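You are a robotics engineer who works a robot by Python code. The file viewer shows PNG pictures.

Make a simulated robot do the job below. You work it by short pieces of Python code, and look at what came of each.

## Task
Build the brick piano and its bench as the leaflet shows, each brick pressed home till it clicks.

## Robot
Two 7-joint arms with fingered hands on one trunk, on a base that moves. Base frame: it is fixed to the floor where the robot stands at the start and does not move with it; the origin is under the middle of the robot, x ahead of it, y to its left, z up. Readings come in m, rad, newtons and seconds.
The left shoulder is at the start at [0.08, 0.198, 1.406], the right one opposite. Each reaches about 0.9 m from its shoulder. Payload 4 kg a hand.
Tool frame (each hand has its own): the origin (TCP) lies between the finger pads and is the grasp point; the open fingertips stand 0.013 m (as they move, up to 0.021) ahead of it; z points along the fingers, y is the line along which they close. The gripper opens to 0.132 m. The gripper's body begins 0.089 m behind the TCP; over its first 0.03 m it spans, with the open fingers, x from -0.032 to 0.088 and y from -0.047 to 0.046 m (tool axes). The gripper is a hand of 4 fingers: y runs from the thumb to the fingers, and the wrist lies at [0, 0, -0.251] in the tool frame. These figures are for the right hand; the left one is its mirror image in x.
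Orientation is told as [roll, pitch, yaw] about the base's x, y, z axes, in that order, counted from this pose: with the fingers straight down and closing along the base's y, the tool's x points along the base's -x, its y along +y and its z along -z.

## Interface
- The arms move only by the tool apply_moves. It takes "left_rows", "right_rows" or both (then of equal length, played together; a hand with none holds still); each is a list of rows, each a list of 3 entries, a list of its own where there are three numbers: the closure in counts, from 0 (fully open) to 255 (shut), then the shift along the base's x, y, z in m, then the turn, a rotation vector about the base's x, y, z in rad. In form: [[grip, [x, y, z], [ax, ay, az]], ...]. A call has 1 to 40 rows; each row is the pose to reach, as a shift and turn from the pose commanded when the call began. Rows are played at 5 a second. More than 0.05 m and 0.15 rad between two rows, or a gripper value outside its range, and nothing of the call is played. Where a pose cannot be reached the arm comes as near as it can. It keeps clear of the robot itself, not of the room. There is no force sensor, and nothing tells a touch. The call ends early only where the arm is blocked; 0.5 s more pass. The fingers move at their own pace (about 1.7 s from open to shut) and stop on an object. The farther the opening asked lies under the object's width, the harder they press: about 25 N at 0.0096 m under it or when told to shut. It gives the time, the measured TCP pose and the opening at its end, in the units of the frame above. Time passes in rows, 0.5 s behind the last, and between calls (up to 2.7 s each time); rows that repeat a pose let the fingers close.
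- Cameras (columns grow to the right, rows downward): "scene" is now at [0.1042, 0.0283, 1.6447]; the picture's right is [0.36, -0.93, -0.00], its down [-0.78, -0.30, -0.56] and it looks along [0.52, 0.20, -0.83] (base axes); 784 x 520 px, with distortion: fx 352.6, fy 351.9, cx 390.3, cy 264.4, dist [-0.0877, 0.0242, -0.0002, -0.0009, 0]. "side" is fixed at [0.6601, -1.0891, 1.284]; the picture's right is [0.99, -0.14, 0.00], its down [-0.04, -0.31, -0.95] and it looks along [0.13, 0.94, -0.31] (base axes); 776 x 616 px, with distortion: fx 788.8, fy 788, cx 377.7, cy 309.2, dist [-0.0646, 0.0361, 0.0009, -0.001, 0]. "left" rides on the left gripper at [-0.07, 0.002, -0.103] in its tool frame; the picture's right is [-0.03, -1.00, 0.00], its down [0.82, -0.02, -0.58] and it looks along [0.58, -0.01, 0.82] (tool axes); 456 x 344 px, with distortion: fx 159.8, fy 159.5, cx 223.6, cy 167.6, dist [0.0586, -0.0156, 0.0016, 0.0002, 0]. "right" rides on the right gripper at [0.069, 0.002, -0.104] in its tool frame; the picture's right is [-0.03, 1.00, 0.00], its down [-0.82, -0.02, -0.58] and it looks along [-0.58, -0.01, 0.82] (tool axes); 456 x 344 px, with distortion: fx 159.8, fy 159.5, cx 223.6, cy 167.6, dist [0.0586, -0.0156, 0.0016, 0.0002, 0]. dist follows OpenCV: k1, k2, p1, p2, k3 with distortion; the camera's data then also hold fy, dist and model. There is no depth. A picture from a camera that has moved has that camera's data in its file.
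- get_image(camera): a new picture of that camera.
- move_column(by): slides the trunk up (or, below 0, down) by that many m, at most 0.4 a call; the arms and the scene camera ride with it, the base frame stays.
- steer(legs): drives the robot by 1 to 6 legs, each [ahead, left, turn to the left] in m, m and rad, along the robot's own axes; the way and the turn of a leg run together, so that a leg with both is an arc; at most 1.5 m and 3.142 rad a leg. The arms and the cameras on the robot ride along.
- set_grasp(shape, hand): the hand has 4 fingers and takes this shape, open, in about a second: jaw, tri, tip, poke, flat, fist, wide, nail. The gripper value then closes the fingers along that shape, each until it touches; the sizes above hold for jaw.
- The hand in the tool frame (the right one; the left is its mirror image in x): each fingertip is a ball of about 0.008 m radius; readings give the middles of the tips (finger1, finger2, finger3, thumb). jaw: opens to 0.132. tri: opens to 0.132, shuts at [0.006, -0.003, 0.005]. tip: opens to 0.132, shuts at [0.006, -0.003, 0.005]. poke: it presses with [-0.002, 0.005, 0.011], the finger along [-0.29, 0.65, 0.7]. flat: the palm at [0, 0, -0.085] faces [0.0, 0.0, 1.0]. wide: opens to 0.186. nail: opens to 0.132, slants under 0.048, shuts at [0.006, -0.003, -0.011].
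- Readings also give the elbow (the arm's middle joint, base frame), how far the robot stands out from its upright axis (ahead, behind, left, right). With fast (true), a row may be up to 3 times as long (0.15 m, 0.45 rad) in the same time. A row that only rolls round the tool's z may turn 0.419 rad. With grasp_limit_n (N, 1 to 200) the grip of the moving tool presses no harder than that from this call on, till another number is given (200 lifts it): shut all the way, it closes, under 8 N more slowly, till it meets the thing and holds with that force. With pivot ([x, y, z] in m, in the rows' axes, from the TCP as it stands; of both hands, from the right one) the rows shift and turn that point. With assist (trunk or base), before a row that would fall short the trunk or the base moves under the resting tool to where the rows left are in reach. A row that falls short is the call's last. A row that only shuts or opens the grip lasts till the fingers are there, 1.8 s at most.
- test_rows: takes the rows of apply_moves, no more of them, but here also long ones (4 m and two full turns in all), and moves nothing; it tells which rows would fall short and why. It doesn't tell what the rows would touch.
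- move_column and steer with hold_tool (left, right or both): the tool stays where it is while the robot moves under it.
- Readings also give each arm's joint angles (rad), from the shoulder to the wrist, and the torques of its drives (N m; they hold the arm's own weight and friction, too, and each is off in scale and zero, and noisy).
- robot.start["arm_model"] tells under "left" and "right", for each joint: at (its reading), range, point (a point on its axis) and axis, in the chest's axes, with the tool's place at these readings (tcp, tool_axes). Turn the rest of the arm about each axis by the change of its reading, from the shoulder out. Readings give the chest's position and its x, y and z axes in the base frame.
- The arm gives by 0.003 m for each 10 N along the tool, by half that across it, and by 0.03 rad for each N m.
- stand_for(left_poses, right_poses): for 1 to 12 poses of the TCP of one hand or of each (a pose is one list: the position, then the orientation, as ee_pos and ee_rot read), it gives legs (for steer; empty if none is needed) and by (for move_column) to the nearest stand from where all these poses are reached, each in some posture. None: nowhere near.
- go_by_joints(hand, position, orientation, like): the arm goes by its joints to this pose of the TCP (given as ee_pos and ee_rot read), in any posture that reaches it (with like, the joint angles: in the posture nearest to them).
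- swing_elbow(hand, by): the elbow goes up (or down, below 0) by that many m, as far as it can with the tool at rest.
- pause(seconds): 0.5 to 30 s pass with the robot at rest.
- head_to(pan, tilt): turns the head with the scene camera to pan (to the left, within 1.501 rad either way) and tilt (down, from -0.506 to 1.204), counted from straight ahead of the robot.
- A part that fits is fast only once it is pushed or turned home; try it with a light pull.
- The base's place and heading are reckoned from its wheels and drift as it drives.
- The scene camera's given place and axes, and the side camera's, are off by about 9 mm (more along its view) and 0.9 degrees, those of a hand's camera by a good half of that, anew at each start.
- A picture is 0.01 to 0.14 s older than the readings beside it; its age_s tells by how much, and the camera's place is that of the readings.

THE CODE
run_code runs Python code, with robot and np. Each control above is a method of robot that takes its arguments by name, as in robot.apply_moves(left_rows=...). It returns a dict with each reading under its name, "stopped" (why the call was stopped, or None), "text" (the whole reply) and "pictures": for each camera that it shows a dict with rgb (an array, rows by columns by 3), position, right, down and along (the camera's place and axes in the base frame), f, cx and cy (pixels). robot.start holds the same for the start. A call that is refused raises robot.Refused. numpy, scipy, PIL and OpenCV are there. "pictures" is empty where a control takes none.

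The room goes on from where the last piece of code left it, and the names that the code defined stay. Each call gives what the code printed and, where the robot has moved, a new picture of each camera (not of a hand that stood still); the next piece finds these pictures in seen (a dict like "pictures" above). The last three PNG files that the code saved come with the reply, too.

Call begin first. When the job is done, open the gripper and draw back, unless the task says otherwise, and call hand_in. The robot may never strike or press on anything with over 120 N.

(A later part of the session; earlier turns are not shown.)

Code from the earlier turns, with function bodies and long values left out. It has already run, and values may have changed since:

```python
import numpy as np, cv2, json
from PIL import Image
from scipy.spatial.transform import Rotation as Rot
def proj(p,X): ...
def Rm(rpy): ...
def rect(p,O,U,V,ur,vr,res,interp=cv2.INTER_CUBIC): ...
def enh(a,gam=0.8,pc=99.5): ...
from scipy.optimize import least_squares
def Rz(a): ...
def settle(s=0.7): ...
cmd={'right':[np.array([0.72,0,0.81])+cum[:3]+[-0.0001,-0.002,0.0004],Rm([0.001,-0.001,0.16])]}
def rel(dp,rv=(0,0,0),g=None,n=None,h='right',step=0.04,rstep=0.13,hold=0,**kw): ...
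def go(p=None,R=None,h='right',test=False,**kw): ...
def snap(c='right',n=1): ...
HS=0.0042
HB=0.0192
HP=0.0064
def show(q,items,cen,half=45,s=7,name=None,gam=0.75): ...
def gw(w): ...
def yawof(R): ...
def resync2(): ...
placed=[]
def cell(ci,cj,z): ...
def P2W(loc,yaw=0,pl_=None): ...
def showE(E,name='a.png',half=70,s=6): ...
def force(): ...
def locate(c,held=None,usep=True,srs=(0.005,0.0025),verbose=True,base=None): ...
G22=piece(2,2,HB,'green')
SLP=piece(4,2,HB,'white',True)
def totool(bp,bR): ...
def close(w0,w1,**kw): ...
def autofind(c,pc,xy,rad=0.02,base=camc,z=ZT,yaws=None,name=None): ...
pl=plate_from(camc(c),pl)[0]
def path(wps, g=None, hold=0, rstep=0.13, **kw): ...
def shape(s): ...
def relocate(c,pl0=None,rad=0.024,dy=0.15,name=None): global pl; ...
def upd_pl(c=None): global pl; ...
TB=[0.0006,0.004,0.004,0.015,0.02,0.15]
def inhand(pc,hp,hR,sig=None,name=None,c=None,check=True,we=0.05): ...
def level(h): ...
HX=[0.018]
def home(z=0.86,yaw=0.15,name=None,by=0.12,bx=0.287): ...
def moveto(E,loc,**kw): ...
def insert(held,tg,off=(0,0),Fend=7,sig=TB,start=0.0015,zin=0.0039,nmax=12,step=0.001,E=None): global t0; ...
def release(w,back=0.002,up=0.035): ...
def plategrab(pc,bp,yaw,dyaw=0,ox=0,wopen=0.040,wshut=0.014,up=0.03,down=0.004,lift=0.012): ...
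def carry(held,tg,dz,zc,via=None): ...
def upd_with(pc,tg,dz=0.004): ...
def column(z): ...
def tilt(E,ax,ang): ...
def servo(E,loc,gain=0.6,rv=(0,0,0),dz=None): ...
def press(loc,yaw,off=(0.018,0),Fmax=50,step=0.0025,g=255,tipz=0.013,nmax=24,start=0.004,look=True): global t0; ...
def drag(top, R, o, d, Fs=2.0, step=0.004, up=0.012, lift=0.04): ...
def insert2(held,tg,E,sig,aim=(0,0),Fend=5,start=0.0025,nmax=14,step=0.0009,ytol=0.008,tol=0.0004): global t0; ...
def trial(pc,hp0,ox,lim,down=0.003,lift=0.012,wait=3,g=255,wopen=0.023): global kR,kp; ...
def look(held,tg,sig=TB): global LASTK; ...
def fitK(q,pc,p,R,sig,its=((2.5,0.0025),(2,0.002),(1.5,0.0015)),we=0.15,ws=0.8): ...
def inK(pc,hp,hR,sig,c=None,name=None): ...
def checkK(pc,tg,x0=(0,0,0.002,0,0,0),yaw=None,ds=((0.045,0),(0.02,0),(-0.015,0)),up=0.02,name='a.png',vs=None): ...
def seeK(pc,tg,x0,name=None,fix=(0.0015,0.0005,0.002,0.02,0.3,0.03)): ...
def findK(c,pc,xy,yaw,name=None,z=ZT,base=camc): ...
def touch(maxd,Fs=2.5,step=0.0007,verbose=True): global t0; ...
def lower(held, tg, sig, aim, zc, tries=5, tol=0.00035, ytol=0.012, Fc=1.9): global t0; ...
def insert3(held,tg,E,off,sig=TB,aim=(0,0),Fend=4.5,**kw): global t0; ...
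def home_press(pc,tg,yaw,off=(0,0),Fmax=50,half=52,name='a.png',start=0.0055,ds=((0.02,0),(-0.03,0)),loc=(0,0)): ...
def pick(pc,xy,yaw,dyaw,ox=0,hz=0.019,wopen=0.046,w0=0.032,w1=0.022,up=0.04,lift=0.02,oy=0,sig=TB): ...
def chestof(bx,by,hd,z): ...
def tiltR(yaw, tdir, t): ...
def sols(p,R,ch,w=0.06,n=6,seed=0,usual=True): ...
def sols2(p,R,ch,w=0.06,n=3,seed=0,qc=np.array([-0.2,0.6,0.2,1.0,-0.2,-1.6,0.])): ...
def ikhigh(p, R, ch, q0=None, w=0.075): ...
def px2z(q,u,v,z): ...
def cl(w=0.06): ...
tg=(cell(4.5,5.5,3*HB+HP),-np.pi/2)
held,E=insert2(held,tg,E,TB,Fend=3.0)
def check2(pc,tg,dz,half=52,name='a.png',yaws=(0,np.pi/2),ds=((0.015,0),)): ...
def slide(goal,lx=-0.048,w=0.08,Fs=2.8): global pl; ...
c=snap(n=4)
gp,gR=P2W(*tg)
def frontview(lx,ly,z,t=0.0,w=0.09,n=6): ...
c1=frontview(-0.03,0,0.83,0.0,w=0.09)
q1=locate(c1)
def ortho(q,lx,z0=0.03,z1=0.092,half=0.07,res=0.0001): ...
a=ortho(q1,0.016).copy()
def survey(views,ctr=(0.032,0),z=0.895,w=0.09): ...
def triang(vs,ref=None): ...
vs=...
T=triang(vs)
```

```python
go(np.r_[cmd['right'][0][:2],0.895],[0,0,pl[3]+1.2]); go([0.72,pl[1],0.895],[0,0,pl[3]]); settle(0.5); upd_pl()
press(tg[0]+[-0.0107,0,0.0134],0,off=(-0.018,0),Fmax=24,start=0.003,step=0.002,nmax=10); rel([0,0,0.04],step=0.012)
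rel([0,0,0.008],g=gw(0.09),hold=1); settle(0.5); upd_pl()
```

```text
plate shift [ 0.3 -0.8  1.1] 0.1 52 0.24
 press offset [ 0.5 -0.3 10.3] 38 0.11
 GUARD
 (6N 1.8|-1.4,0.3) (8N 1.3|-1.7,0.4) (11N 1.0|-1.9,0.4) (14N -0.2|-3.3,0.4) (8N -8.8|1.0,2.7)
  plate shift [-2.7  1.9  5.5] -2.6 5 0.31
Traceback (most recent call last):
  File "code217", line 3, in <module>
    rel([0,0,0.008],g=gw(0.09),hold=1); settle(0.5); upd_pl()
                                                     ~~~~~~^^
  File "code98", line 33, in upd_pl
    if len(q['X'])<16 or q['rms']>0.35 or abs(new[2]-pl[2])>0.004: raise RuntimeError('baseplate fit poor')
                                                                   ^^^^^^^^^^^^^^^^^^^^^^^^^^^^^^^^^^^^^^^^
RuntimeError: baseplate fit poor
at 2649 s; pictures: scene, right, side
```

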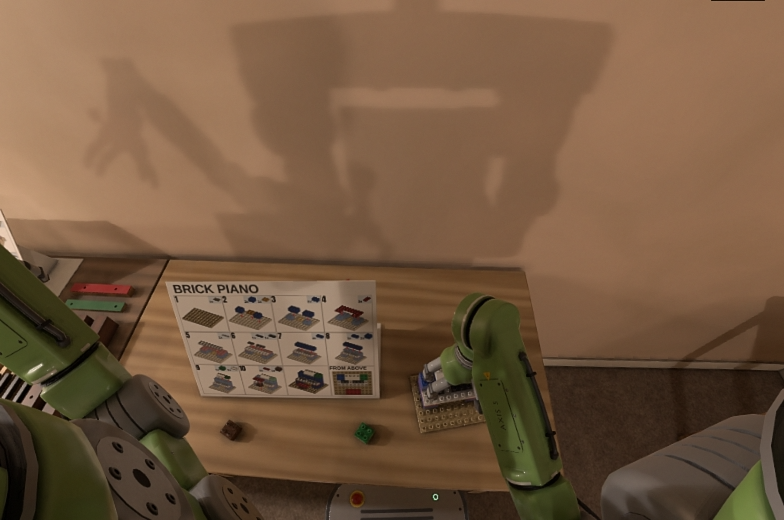

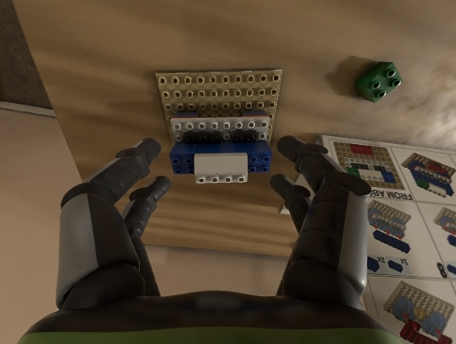

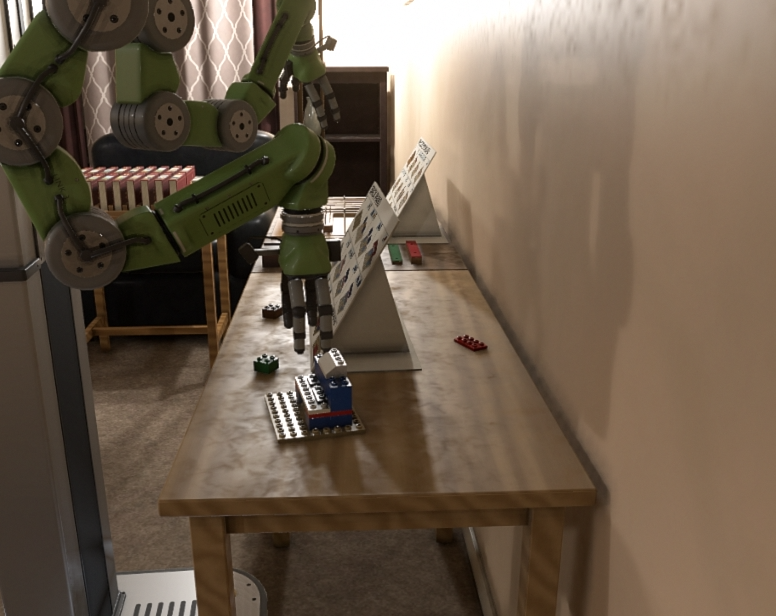

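```python
go([0.745,pl[1],0.895],[0,0,pl[3]]); resync2(); relocate(snap(n=2),pl0=pl+[0.008,0,0,0],rad=0.012,dy=0.08); print(pl)
VW=[(0,0.03,0),(0,-0.02,0),(0.8,0.02,0),(np.pi/2,0.03,0),(np.pi/2,-0.02,0),(2.3,0.02,0),(2.9,0.03,0),(2.9,-0.01,0)]
vs=survey(VW); T=triang(vs)
for k in sorted(T,key=lambda k:(k[2],k[0],k[1])):
    if k[2]>40: print([float(v) for v in k],np.round(T[k][0],2),T[k][1])
```

```text
resync [-1.4  0.4 -0.6] [ 4.5 -3.4 -0.1]
  relocate score 0.277 [0.7133 0.0007 0.7708 0.1351]
  plate shift [0.2 0.1 0. ] -1.1 51 0.23
[0.7135 0.0009 0.7708 0.1341]
[(41, 0.14), (51, 0.15), (47, 0.15), (39, 0.11), (41, 0.11), (49, 0.13), (40, 0.14), (32, 0.14)]
[24.0, -56.0, 64.0] [-0.02  0.33  1.14] 7
[24.0, -40.0, 64.0] [-0.2   0.15  0.6 ] 6
[24.0, 56.0, 64.0] [-0.08  0.04  1.04] 8
[40.0, -56.0, 64.0] [-0.02  0.23  1.18] 8
[40.0, -40.0, 64.0] [-0.1   0.15  0.53] 6
[40.0, 56.0, 64.0] [-0.22 -0.01  1.1 ] 8
[40.0, -24.0, 83.2] [-0.02  0.52  1.09] 8
[40.0, -8.0, 83.2] [-0.03  0.42  1.2 ] 8
[40.0, 8.0, 83.2] [0.03 0.33 1.21] 8
[40.0, 24.0, 83.2] [-0.    0.29  1.19] 8
at 2666 s; pictures: scene, right, side
```

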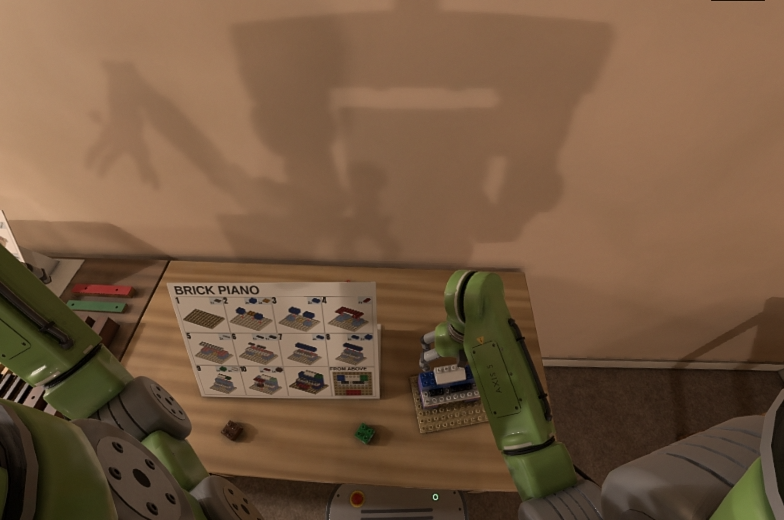

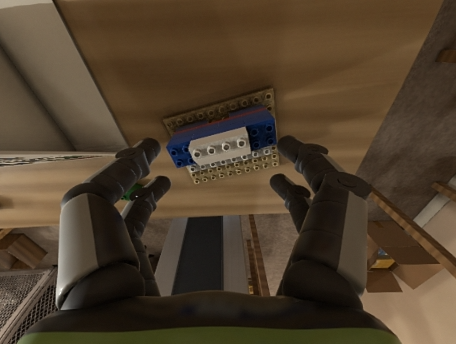

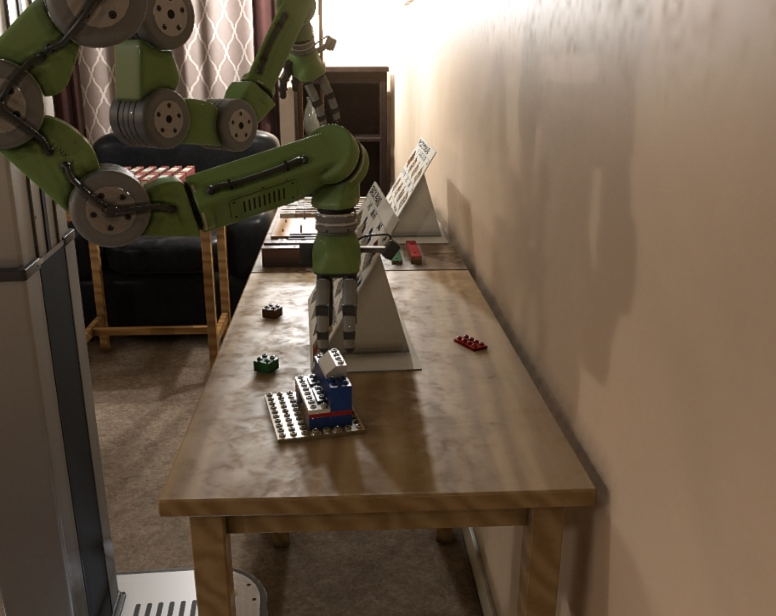

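```python
go([0.70,0.02,0.895],[0,0,1.7]); go([0.645,0.17,0.885],[0,0,1.3]); go([0.645,0.19,0.83]); settle(0.6); cl()
bp,bR=autofind(snap(n=2),G22,(0.641,0.197),0.02,yaws=np.arange(0.6,2.2,0.025),name='b.png'); yg=yawof(bR); print(yg)
```

```text
clear [0.054 0.396] q [-0.98 -0.38  0.61  1.58  2.31  2.28  0.42] chest [0.3889, 0.1279, 1.3541] elbow [0.474, -0.0605, 1.0437]
  auto score 0.45
  found [0.6405 0.1936 0.76  ] 0.9913 studs 4/4 rms 0.11
0.9912588781147791
at 2672 s; pictures: scene, right, side, b.png
```

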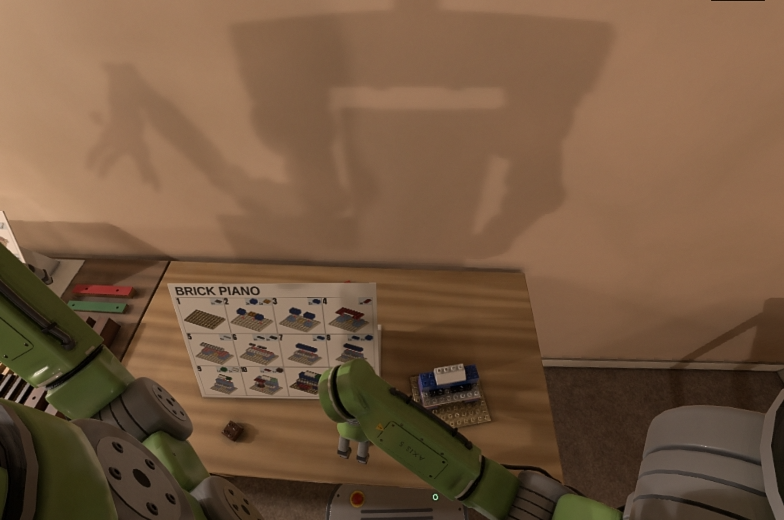

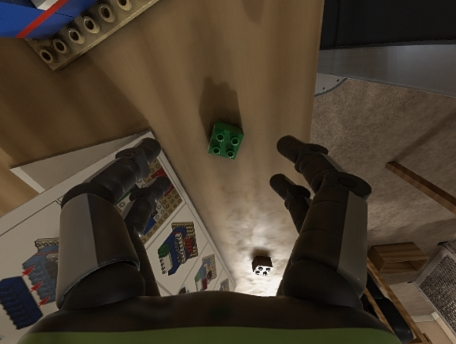

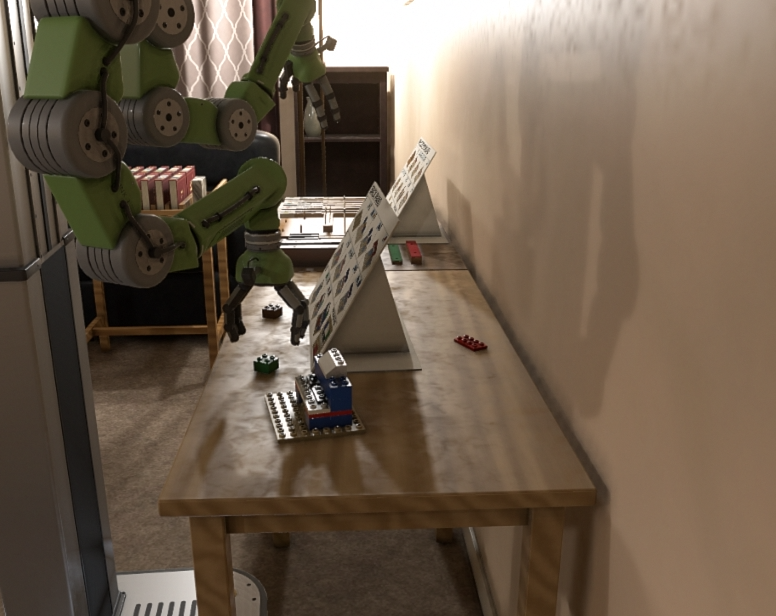

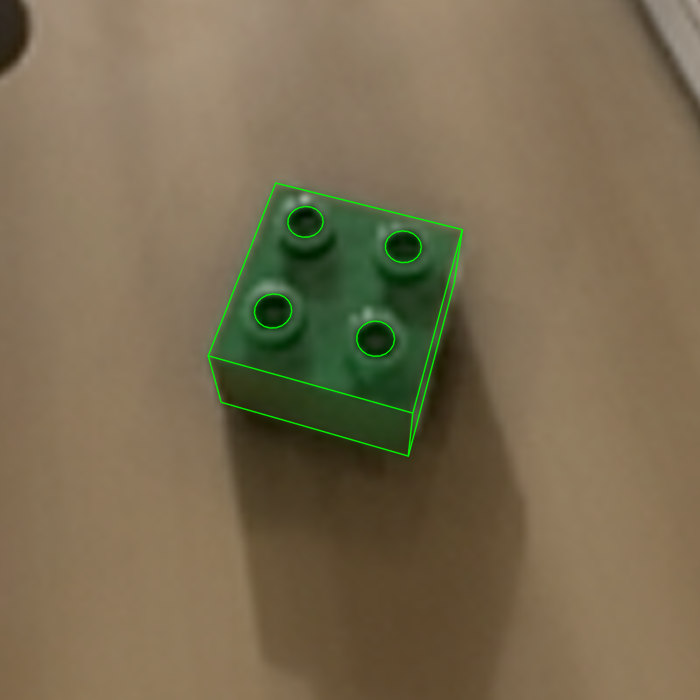

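```python
held=pick(G22,bp[:2],yg,0,ox=-0.018,hz=0.02,wopen=0.044,w0=0.032,w1=0.022)
tg=(cell(7.5,5.5,3*HB+HP),np.pi/2)
go([0.635,0.17,0.86]); go([0.66,0.05,0.895])
carry(level(held),tg,0.028,0.895); cl(0.03)
upd_with(G22,tg,0.028)
held,E=look(held,tg); showE(E,'b.png')
```

```text
resync [ 0.9  0.9 -0.1] [-5.3  1.1  0.7]
  found [0.6411 0.194  0.76  ] 0.9873 studs 4/4 rms 0.10
  found [0.6419 0.1943 0.76  ] 0.9844 studs 4/4 rms 0.08
  inhand [-17.26  -0.03  19.58] [-0.  -0.   0.6] w 0.0432 studs 4/4 rms 0.06 t 2677.6
  inhand [-17.83   0.42  18.94] [-0. -0. -4.] w 0.0432 studs 4/4 rms 0.07 t 2678.6
  inhand [-18.22  -0.22  18.79] [  4.  -10.4  -4.5] w 0.0222 studs 4/4 rms 0.05 t 2683.1
  clear [0.178 0.268] q [-0.03 -0.7   1.04  1.5   2.26  2.35 -0.98] chest [0.3893, 0.1267, 1.3528] elbow [0.4472, -0.0744, 1.0774]
  plate shift [0.4 1.  0.5] -1.9 15 0.15
Traceback (most recent call last):
  File "code220", line 5, in <module>
    upd_with(G22,tg,0.028)
    ~~~~~~~~^^^^^^^^^^^^^^
  File "code113", line 3, in upd_with
    try: upd_pl()
         ~~~~~~^^
  File "code98", line 33, in upd_pl
    if len(q['X'])<16 or q['rms']>0.35 or abs(new[2]-pl[2])>0.004: raise RuntimeError('baseplate fit poor')
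                                                                   ^^^^^^^^^^^^^^^^^^^^^^^^^^^^^^^^^^^^^^^^
RuntimeError: baseplate fit poor
at 2689 s; pictures: scene, right, side, a.png
```

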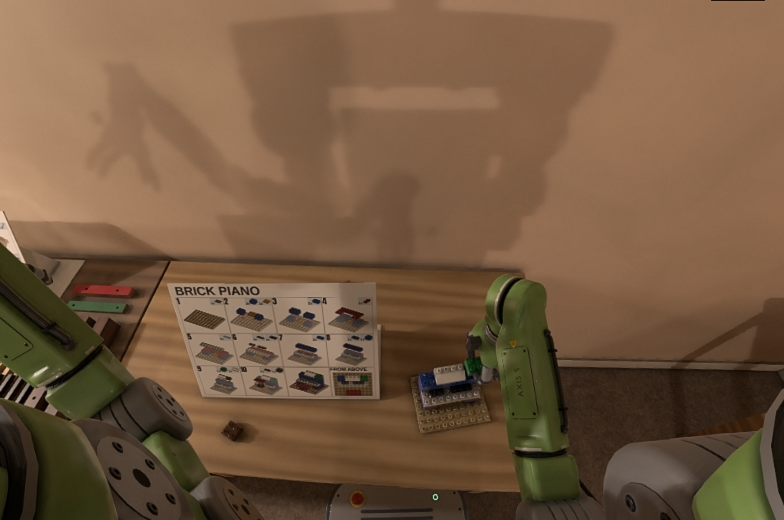

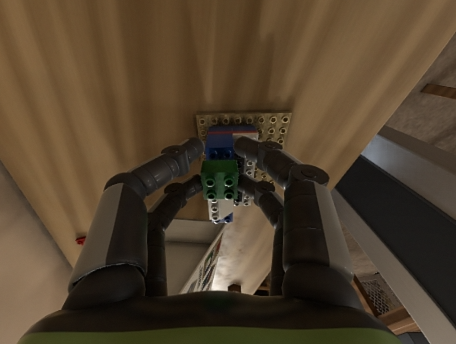

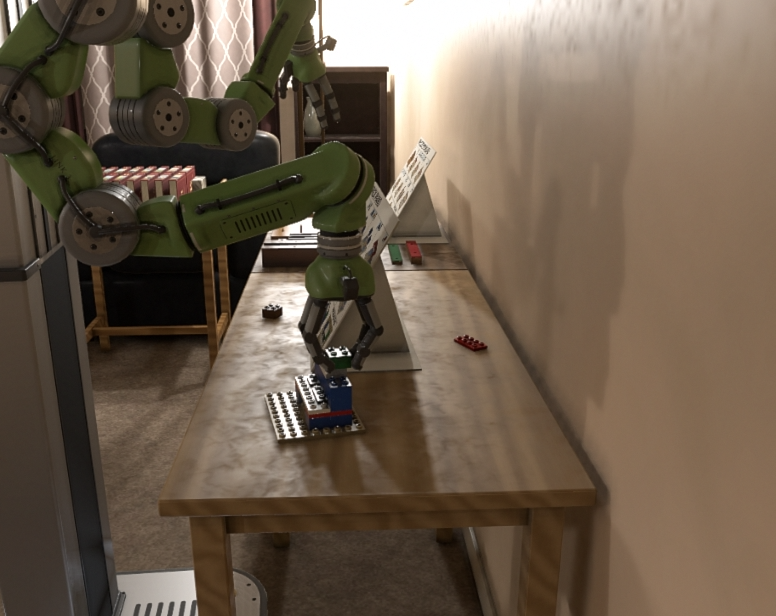

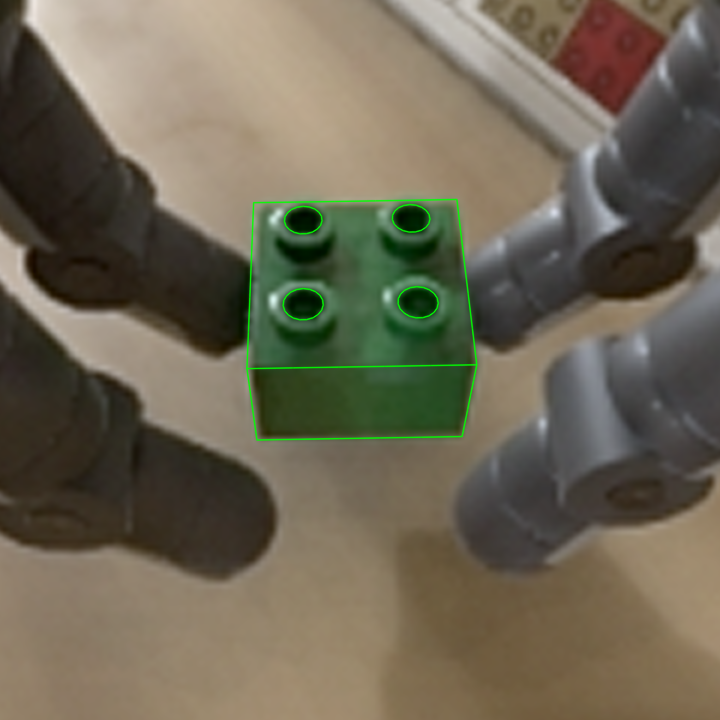

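```python
held,E=look(held,tg); showE(E,'b.png')
assert np.abs(E['e'][:2]).max()<0.003
held,E=insert3(held,tg,E,(0.0,-0.0025),Fend=3.0); showE(E,'a.png')
```

```text
e [-0.38 -1.08 27.96] r [ 6. 11.  4.] hp [-17.9  -0.4  18.4] studs 4/4 rms 0.04 | n 15 0.15 t-c [-0.3 -0.9 -0.5]
   F -1.1  e [-0.78 -2.09  5.96] r [6. 9. 3.] hp [-18.   -0.3  18.2] studs 4/4 rms 0.04 | n 13 0.14 t-c [-1.1 -0.6 -0.9]
  e [-0.64 -0.62  6.04] r [ 2. 12. -3.] hp [-17.9  -0.2  18.1] studs 4/4 rms 0.02 | n 13 0.1 t-c [-1.6 -1.2 -0.9]
  e [0.67 0.22 5.99] r [ 4. 11. -2.] hp [-17.9  -0.3  18. ] studs 4/4 rms 0.02 | n 13 0.12 t-c [-0.8 -0.6 -1. ]
  e [0.65 0.23 5.98] r [ 4. 10. -2.] hp [-17.9  -0.3  18. ] studs 4/4 rms 0.02 | n 13 0.11 t-c [-0.5 -0.4 -1.1]
  e [-0.37  0.03  6.53] r [ 4. 10. -3.] hp [-17.9  -0.2  18. ] studs 4/4 rms 0.02 | n 13 0.11 t-c [-1.1 -0.6 -0.5]
   F  0.5  e [ 0.51 -0.46  5.05] r [2. 4. 6.] hp [-17.9  -0.3  18.1] studs 4/4 rms 0.02 | n 13 0.11 t-c [-0.4 -0.9 -1. ]
   F  1.1  e [0.5  0.19 4.77] r [0. 3. 6.] hp [-17.8  -0.3  18. ] studs 4/4 rms 0.02 | n 13 0.13 t-c [-0.1 -0.4 -0.4]
   F  0.8  e [-0.12  0.12  3.82] r [ 9.  5. -2.] hp [-18.1  -0.2  18.1] studs 4/4 rms 0.04 | n 14 0.13 t-c [-0.5 -0.7 -0.4]
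   F  3.8  e [-0.23 -0.04  3.68] r [10.  7. -0.] hp [-17.9  -0.2  17.6] studs 4/4 rms 0.06 | n 14 0.11 t-c [-0.6 -0.6 -0.2]
at 2700 s; pictures: scene, right, side, b.png, a.png
```

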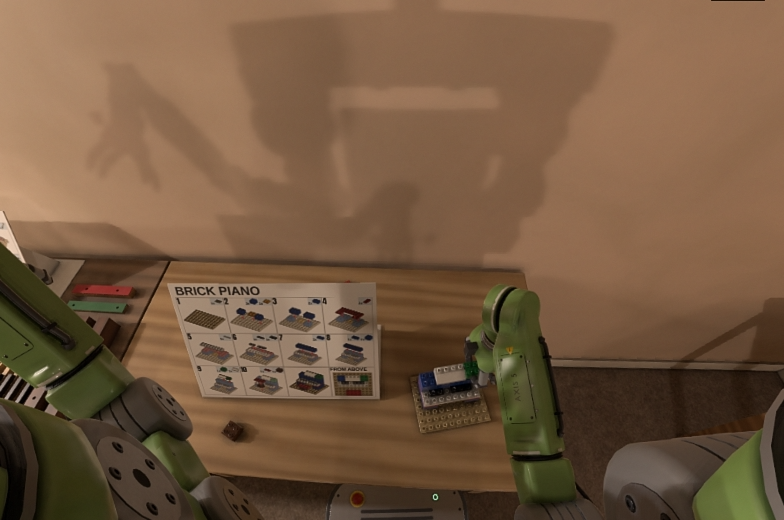

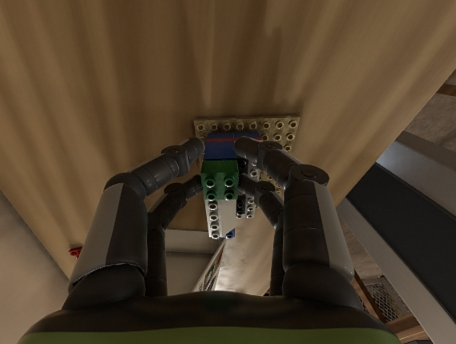

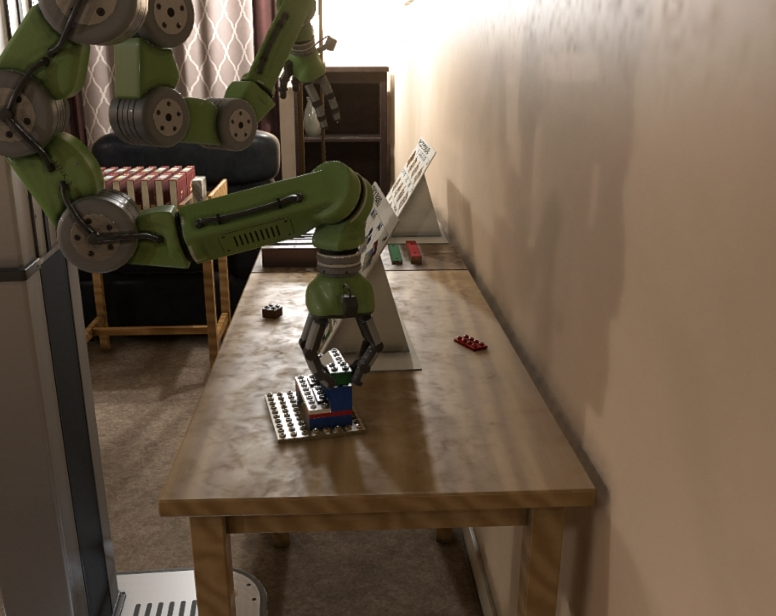

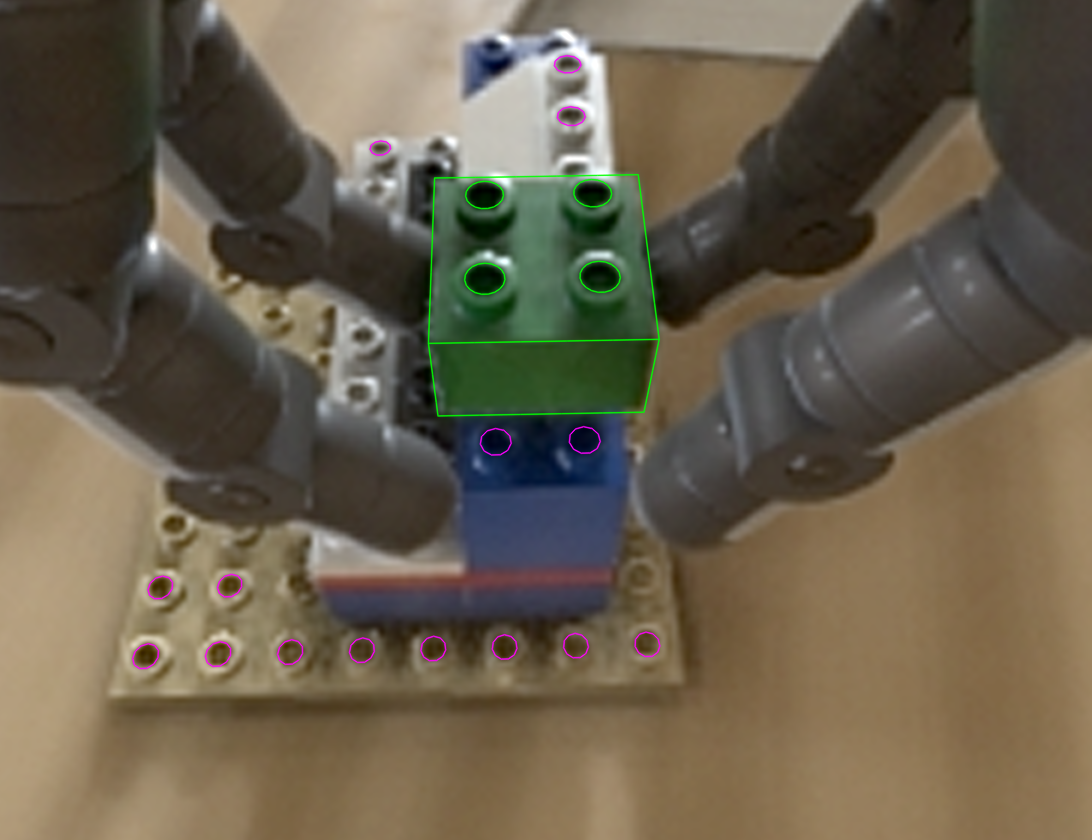

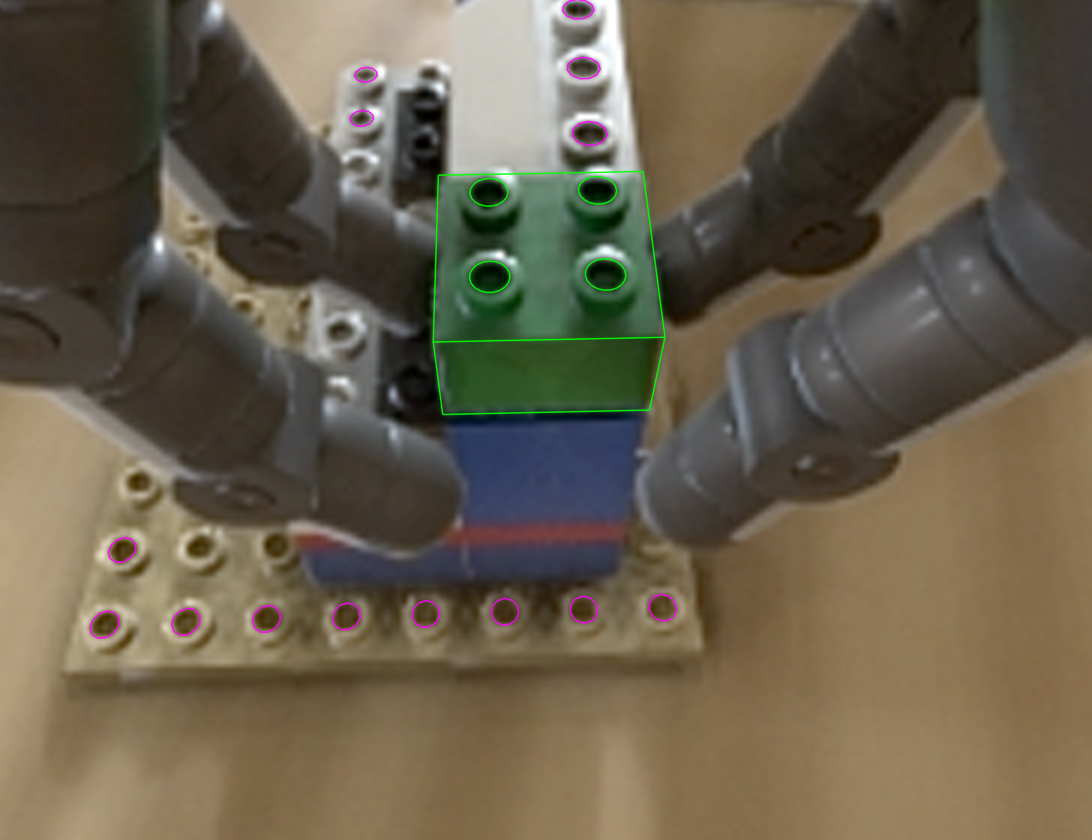

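```python
release(0.042,back=0.001,up=0.04); rel([0,0,0],g=gw(0.06),hold=1)
x=check2(G22,tg,0.0035,half=40,name='b.png',yaws=(np.pi/2,0),ds=((0.025,0),))
assert np.abs(x[:2]).max()<0.0008 and x[2]<0.0048 and np.abs(x[3:]).max()<0.03
upd_with(G22,tg,0.0035)
placed.append((G22,)+tg)
press(tg[0]+[0,0,HB+HS],0,off=(0.018,0),Fmax=36,start=0.0055); rel([0,0,0.036],step=0.012)
rel([0,0,0.008],g=gw(0.06),hold=1); settle(0.5); upd_pl()
x=check2(G22,tg,0.001,half=40,yaws=(0,np.pi/2),ds=((0.025,0),))
```

```text
INSPECT mm [-8.84 -1.8  -3.64] top [-2.15  2.92] mrad [-201.7  285.8   -7.5] [(48, 3)] 0.159 loc [(27, 0.13)]
INSPECT mm [-0.7  -4.35  0.6 ] top [-0.88 -4.42] mrad [  3.   -7.7 133. ] [(76, 1)] 0.039 loc [(37, 0.14)]
INSPECT mm [ -1.27  -1.3  -10.32] top [0.05 1.53] mrad [-121.1   56.5 -467.3] [(48, 1), (34, 1)] 0.107 loc [(27, 0.13), (37, 0.14)]
Traceback (most recent call last):
  File "code222", line 3, in <module>
    assert np.abs(x[:2]).max()<0.0008 and x[2]<0.0048 and np.abs(x[3:]).max()<0.03
           ^^^^^^^^^^^^^^^^^^^^^^^^^^^^^^^^^^^^^^^^^^^^^^^^^^^^^^^^^^^^^^^^^^^^^^^
AssertionError
at 2711 s; pictures: scene, right, side, b.png
```

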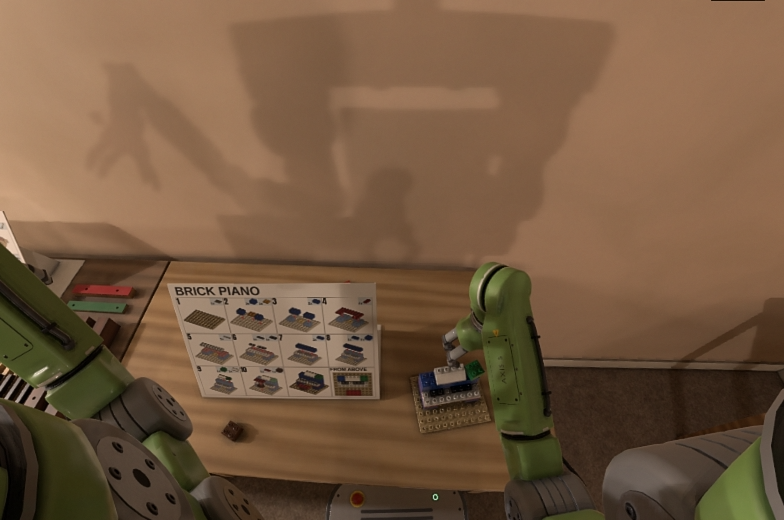

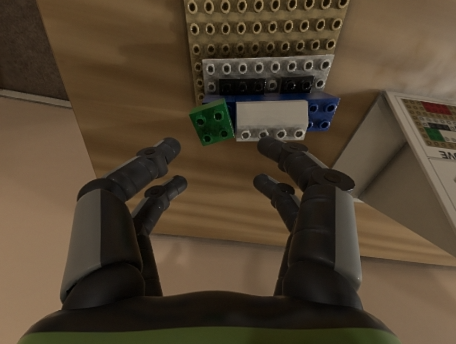

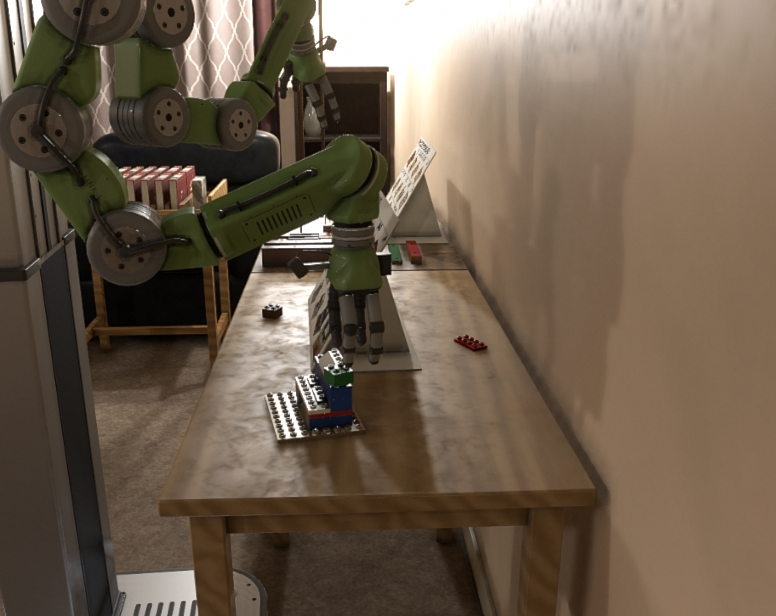

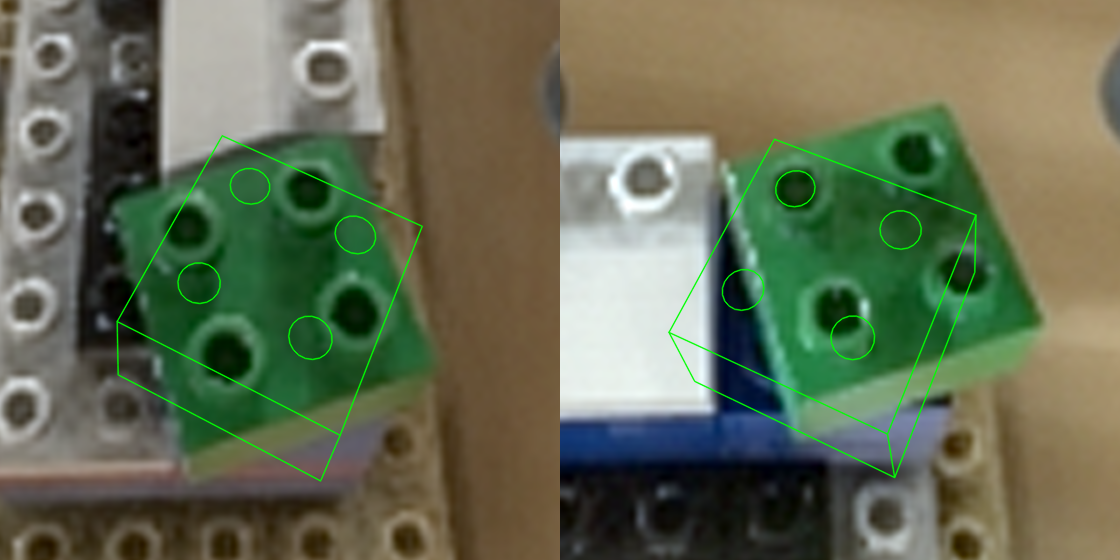

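```python
tg2=(tg[0]+[-0.002,-0.006,0.0],tg[1]+0.32)
x=check2(G22,tg2,0.004,half=40,name='b.png',yaws=(0,np.pi/2),ds=((0.025,0),))
```

```text
INSPECT mm [1.04 0.99 4.54] top [0.83 0.71] mrad [ 11.8  -9.2 -29.9] [(96, 4)] 0.034 loc [(37, 0.15)]
INSPECT mm [0.25 0.73 4.68] top [0.75 0.41] mrad [ 13.7  21.3 -27.7] [(95, 4)] 0.028 loc [(30, 0.15)]
INSPECT mm [0.72 1.06 4.32] top [0.83 0.62] mrad [ 18.9   4.7 -30.5] [(96, 4), (95, 4)] 0.039 loc [(37, 0.15), (30, 0.15)]
at 2715 s; pictures: scene, right, side, b.png
```

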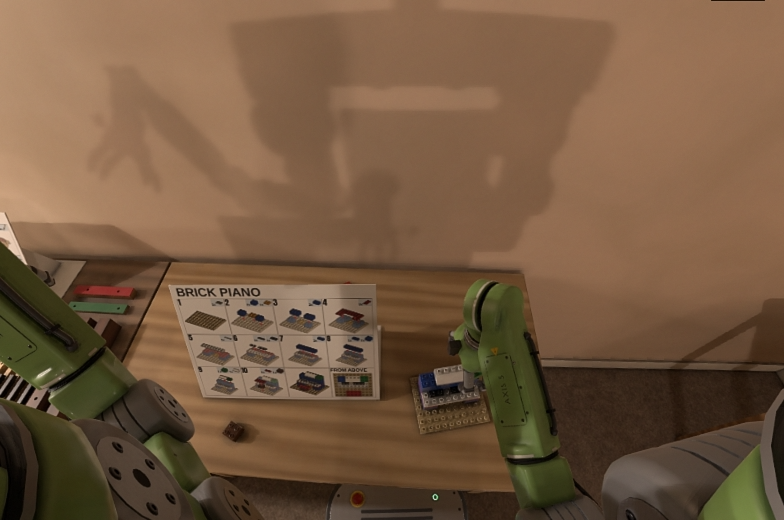

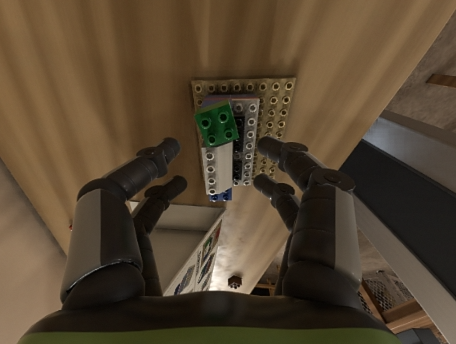

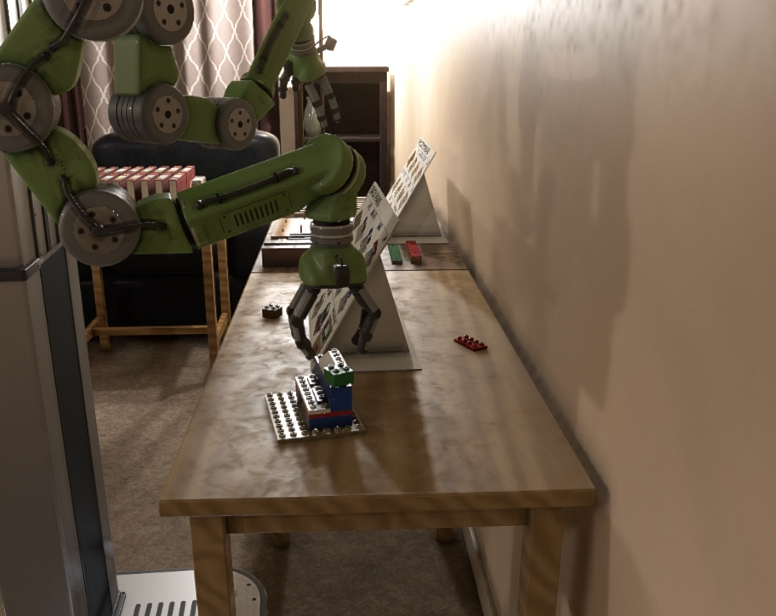

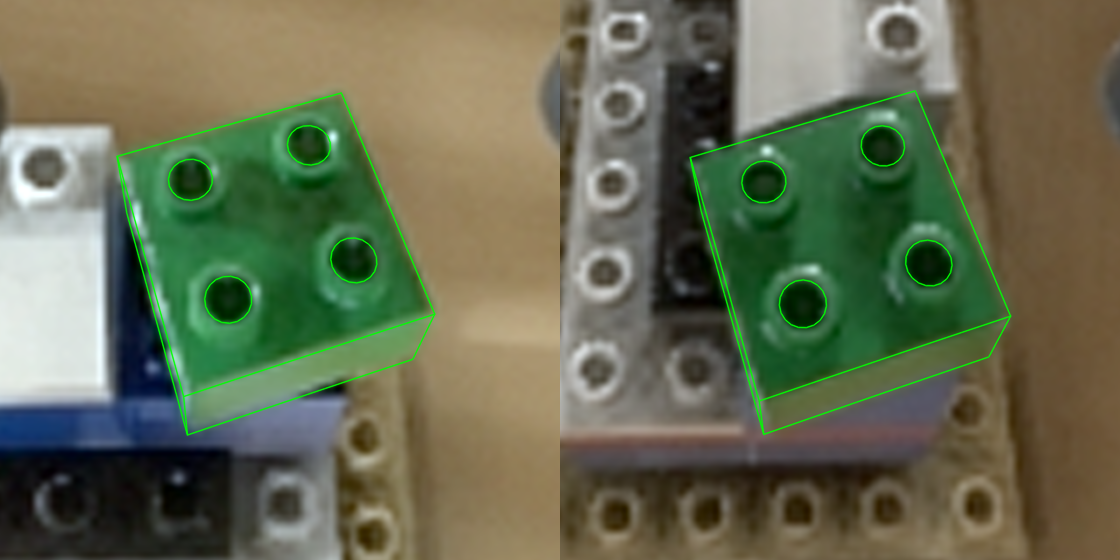

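```python
upd_with(G22,tg2,0.0045)
gl=tg2[0]+[x[0],x[1]-0.0002,0.0045]; gy=tg2[1]+x[5]; bp,bR=P2W(gl,gy)
Rt=Rm([0,0,yawof(bR)]); o=np.array([-0.018,0,0.0195]); pt=bp-Rt@o
go(np.r_[cmd['right'][0][:2],0.895]); go(np.r_[pt[:2],0.895],Rt,g=gw(0.046),hold=2); go(pt+[0,0,0.012],step=0.01); settle(0.6)
hp,hR=totool(bp,bR); sg=[0.004,0.004,0.002,1e-4,1e-4,0.15]; h0=inhand(G22,hp,hR,sig=sg,we=0.02)
d=cmd['right'][1]@(h0[1]-o); print(d); assert np.abs(d[:2]).max()<0.003
rel([d[0],d[1],-0.012],step=0.006,hold=1); settle(0.6); h0=inhand(G22,o.copy(),hR,sig=sg,we=0.02)
d=cmd['right'][1]@(h0[1]-o); d[2]=0
if np.linalg.norm(d)>0.0007: rel(d,hold=1); settle(0.5); h0=inhand(G22,o.copy(),hR,sig=sg,we=0.02)
HX[0]=h0[1][0]; close(0.032,0.022); rel([0,-0.0015,0.006],step=0.004); settle(0.5)
held=inhand(*level(h0),sig=TB,name='a.png')
```

```text
plate shift [ 0.9 -0.1  0.8] -1.4 30 0.15
  inhand [-17.56  -0.06  31.03] [ 0. -0.  1.] w 0.0462 studs 4/4 rms 0.05 t 2718.9
[ 0.0002 -0.0004 -0.0115]
  inhand [-17.41  -0.3   19.39] [-0.  -0.   0.9] w 0.0462 studs 4/4 rms 0.05 t 2720.4
  inhand [-17.58  -0.24  19.53] [ 0.  -2.   4.1] w 0.0233 studs 4/4 rms 0.05 t 2725.1
at 2725 s; pictures: scene, right, side, a.png
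```

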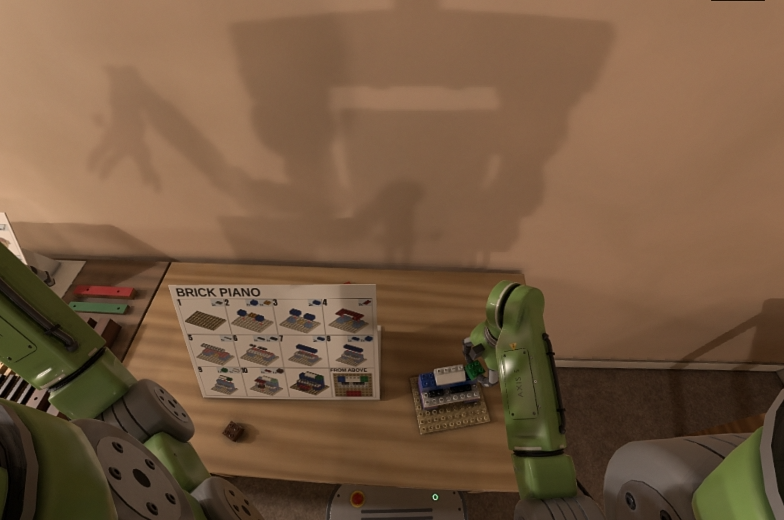

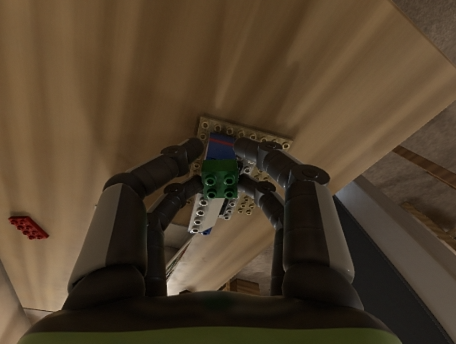

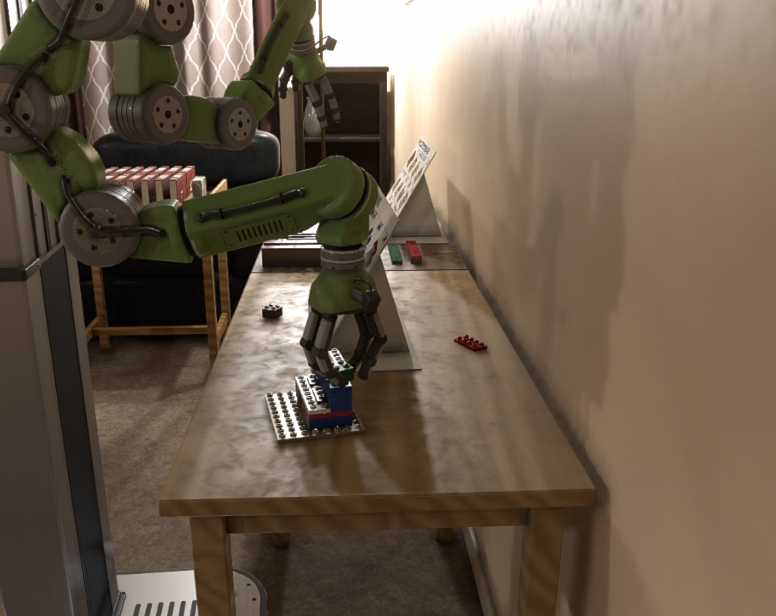

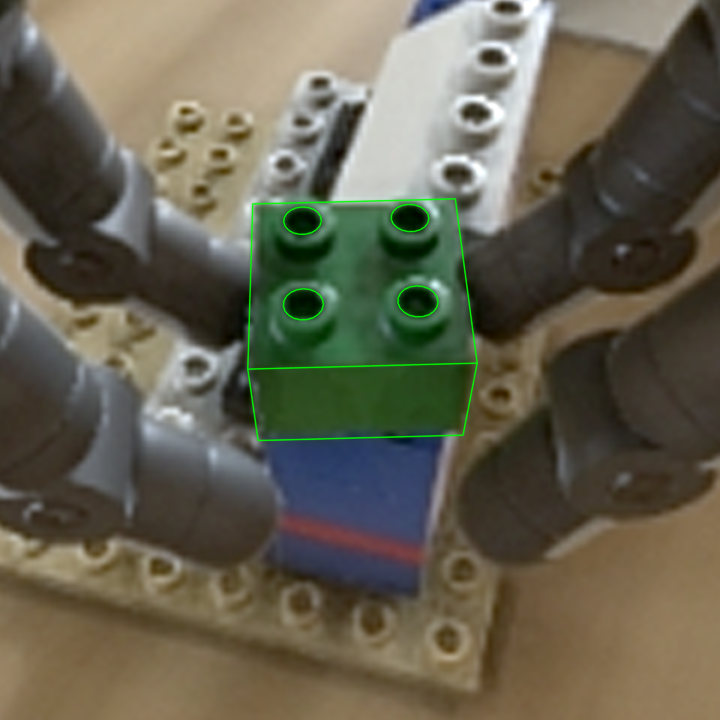

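```python
held,E=look(held,tg); servo(E,[0,-0.006,0.010],1.0); held,E=look(held,tg)
servo(E,[0,-0.002,0.0075],1.0); held,E=look(held,tg)
held,E=insert2(held,tg,E,TB,Fend=3.0,start=0.0018)
def softrelease(held,tg,ws,sig=TB):
    for w in ws:
        rel([0,0,0],g=gw(w),hold=1); settle(0.5); print('   w %.3f F %4.1f'%(w,force()),end=''); held,E=look(held,tg,sig)
    return held,E
held,E=softrelease(held,tg,[0.026,0.030,0.034,0.038,0.044]); showE(E,'a.png')
```

```text
e [-1.13 -6.77  9.24] r [  7.  -2. 297.] hp [-17.6  -0.2  19.6] studs 4/4 rms 0.05 | n 15 0.13 t-c [-0.2  0.4 -1.3]
  e [-0.28 -5.77 10.37] r [  6.   7. -11.] hp [-17.8  -0.3  19.6] studs 4/4 rms 0.07 | n 14 0.14 t-c [-0.5  0.5 -0.8]
  e [-0.25 -2.77  7.7 ] r [ 7.  6. -2.] hp [-17.7  -0.2  19.4] studs 4/4 rms 0.05 | n 14 0.11 t-c [-0.6 -0.1 -0.8]
  e [ 0.01 -0.12  6.28] r [ 6.  6. -3.] hp [-17.7  -0.2  19.4] studs 4/4 rms 0.06 | n 14 0.09 t-c [-0.6 -0.2 -0.5]
   F  0.2  e [-0.16  0.21  4.73] r [1. 5. 3.] hp [-17.6  -0.3  19.5] studs 4/4 rms 0.05 | n 13 0.11 t-c [-0.8  0.1 -1. ]
   F  0.3  e [-0.18 -0.1   4.21] r [4. 7. 7.] hp [-17.8  -0.4  19.6] studs 4/4 rms 0.07 | n 14 0.13 t-c [-0.9 -0.3 -0.6]
   F  2.2  e [-0.1  -0.07  3.75] r [ 9.  7. -3.] hp [-17.7  -0.5  19.2] studs 4/4 rms 0.02 | n 14 0.13 t-c [-1.1 -0.5 -0.7]
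   F  1.5  e [-0.08  0.    3.61] r [ 7. 10. -4.] hp [-17.8  -0.5  19.3] studs 4/4 rms 0.02 | n 14 0.1 t-c [-1.2 -0.5  0.2]
   F  3.3  e [-0.11 -0.01  3.55] r [ 8.  6. -1.] hp [-17.7  -0.4  18.9] studs 4/4 rms 0.03 | n 14 0.12 t-c [-1.2 -0.5  0.6]
   w 0.026 F  4.0  e [-0.11  0.01  3.62] r [ 8.  6. -4.] hp [-17.7  -0.4  18.7] studs 4/4 rms 0.05 | n 14 0.11 t-c [-1.3 -0.5  0.5]
   w 0.030 F  1.1  e [-0.12  0.12  3.48] r [10.  6. -4.] hp [-17.9  -0.2  18. ] studs 4/4 rms 0.05 | n 14 0.13 t-c [-1.  -0.4 -0.3]
   w 0.034 F  0.8  e [-0.16  0.03  3.55] r [10.  5. -2.] hp [-17.9  -0.2  18. ] studs 4/4 rms 0.04 | n 14 0.12 t-c [-1.1 -0.5 -0.3]
   w 0.038 F  0.3  e [-0.13 -0.13  3.71] r [8. 6. 1.] hp [-17.6  -0.3  17.7] studs 4/4 rms 0.03 | n 14 0.14 t-c [-1.2 -0.4 -0.4]
   w 0.044 F  0.2  e [-0.16 -0.1   3.64] r [7. 7. 1.] hp [-17.7  -0.2  17.8] studs 4/4 rms 0.03 | n 15 0.14 t-c [-1.1 -0.5 -0.4]
at 2743 s; pictures: scene, right, side, a.png
```

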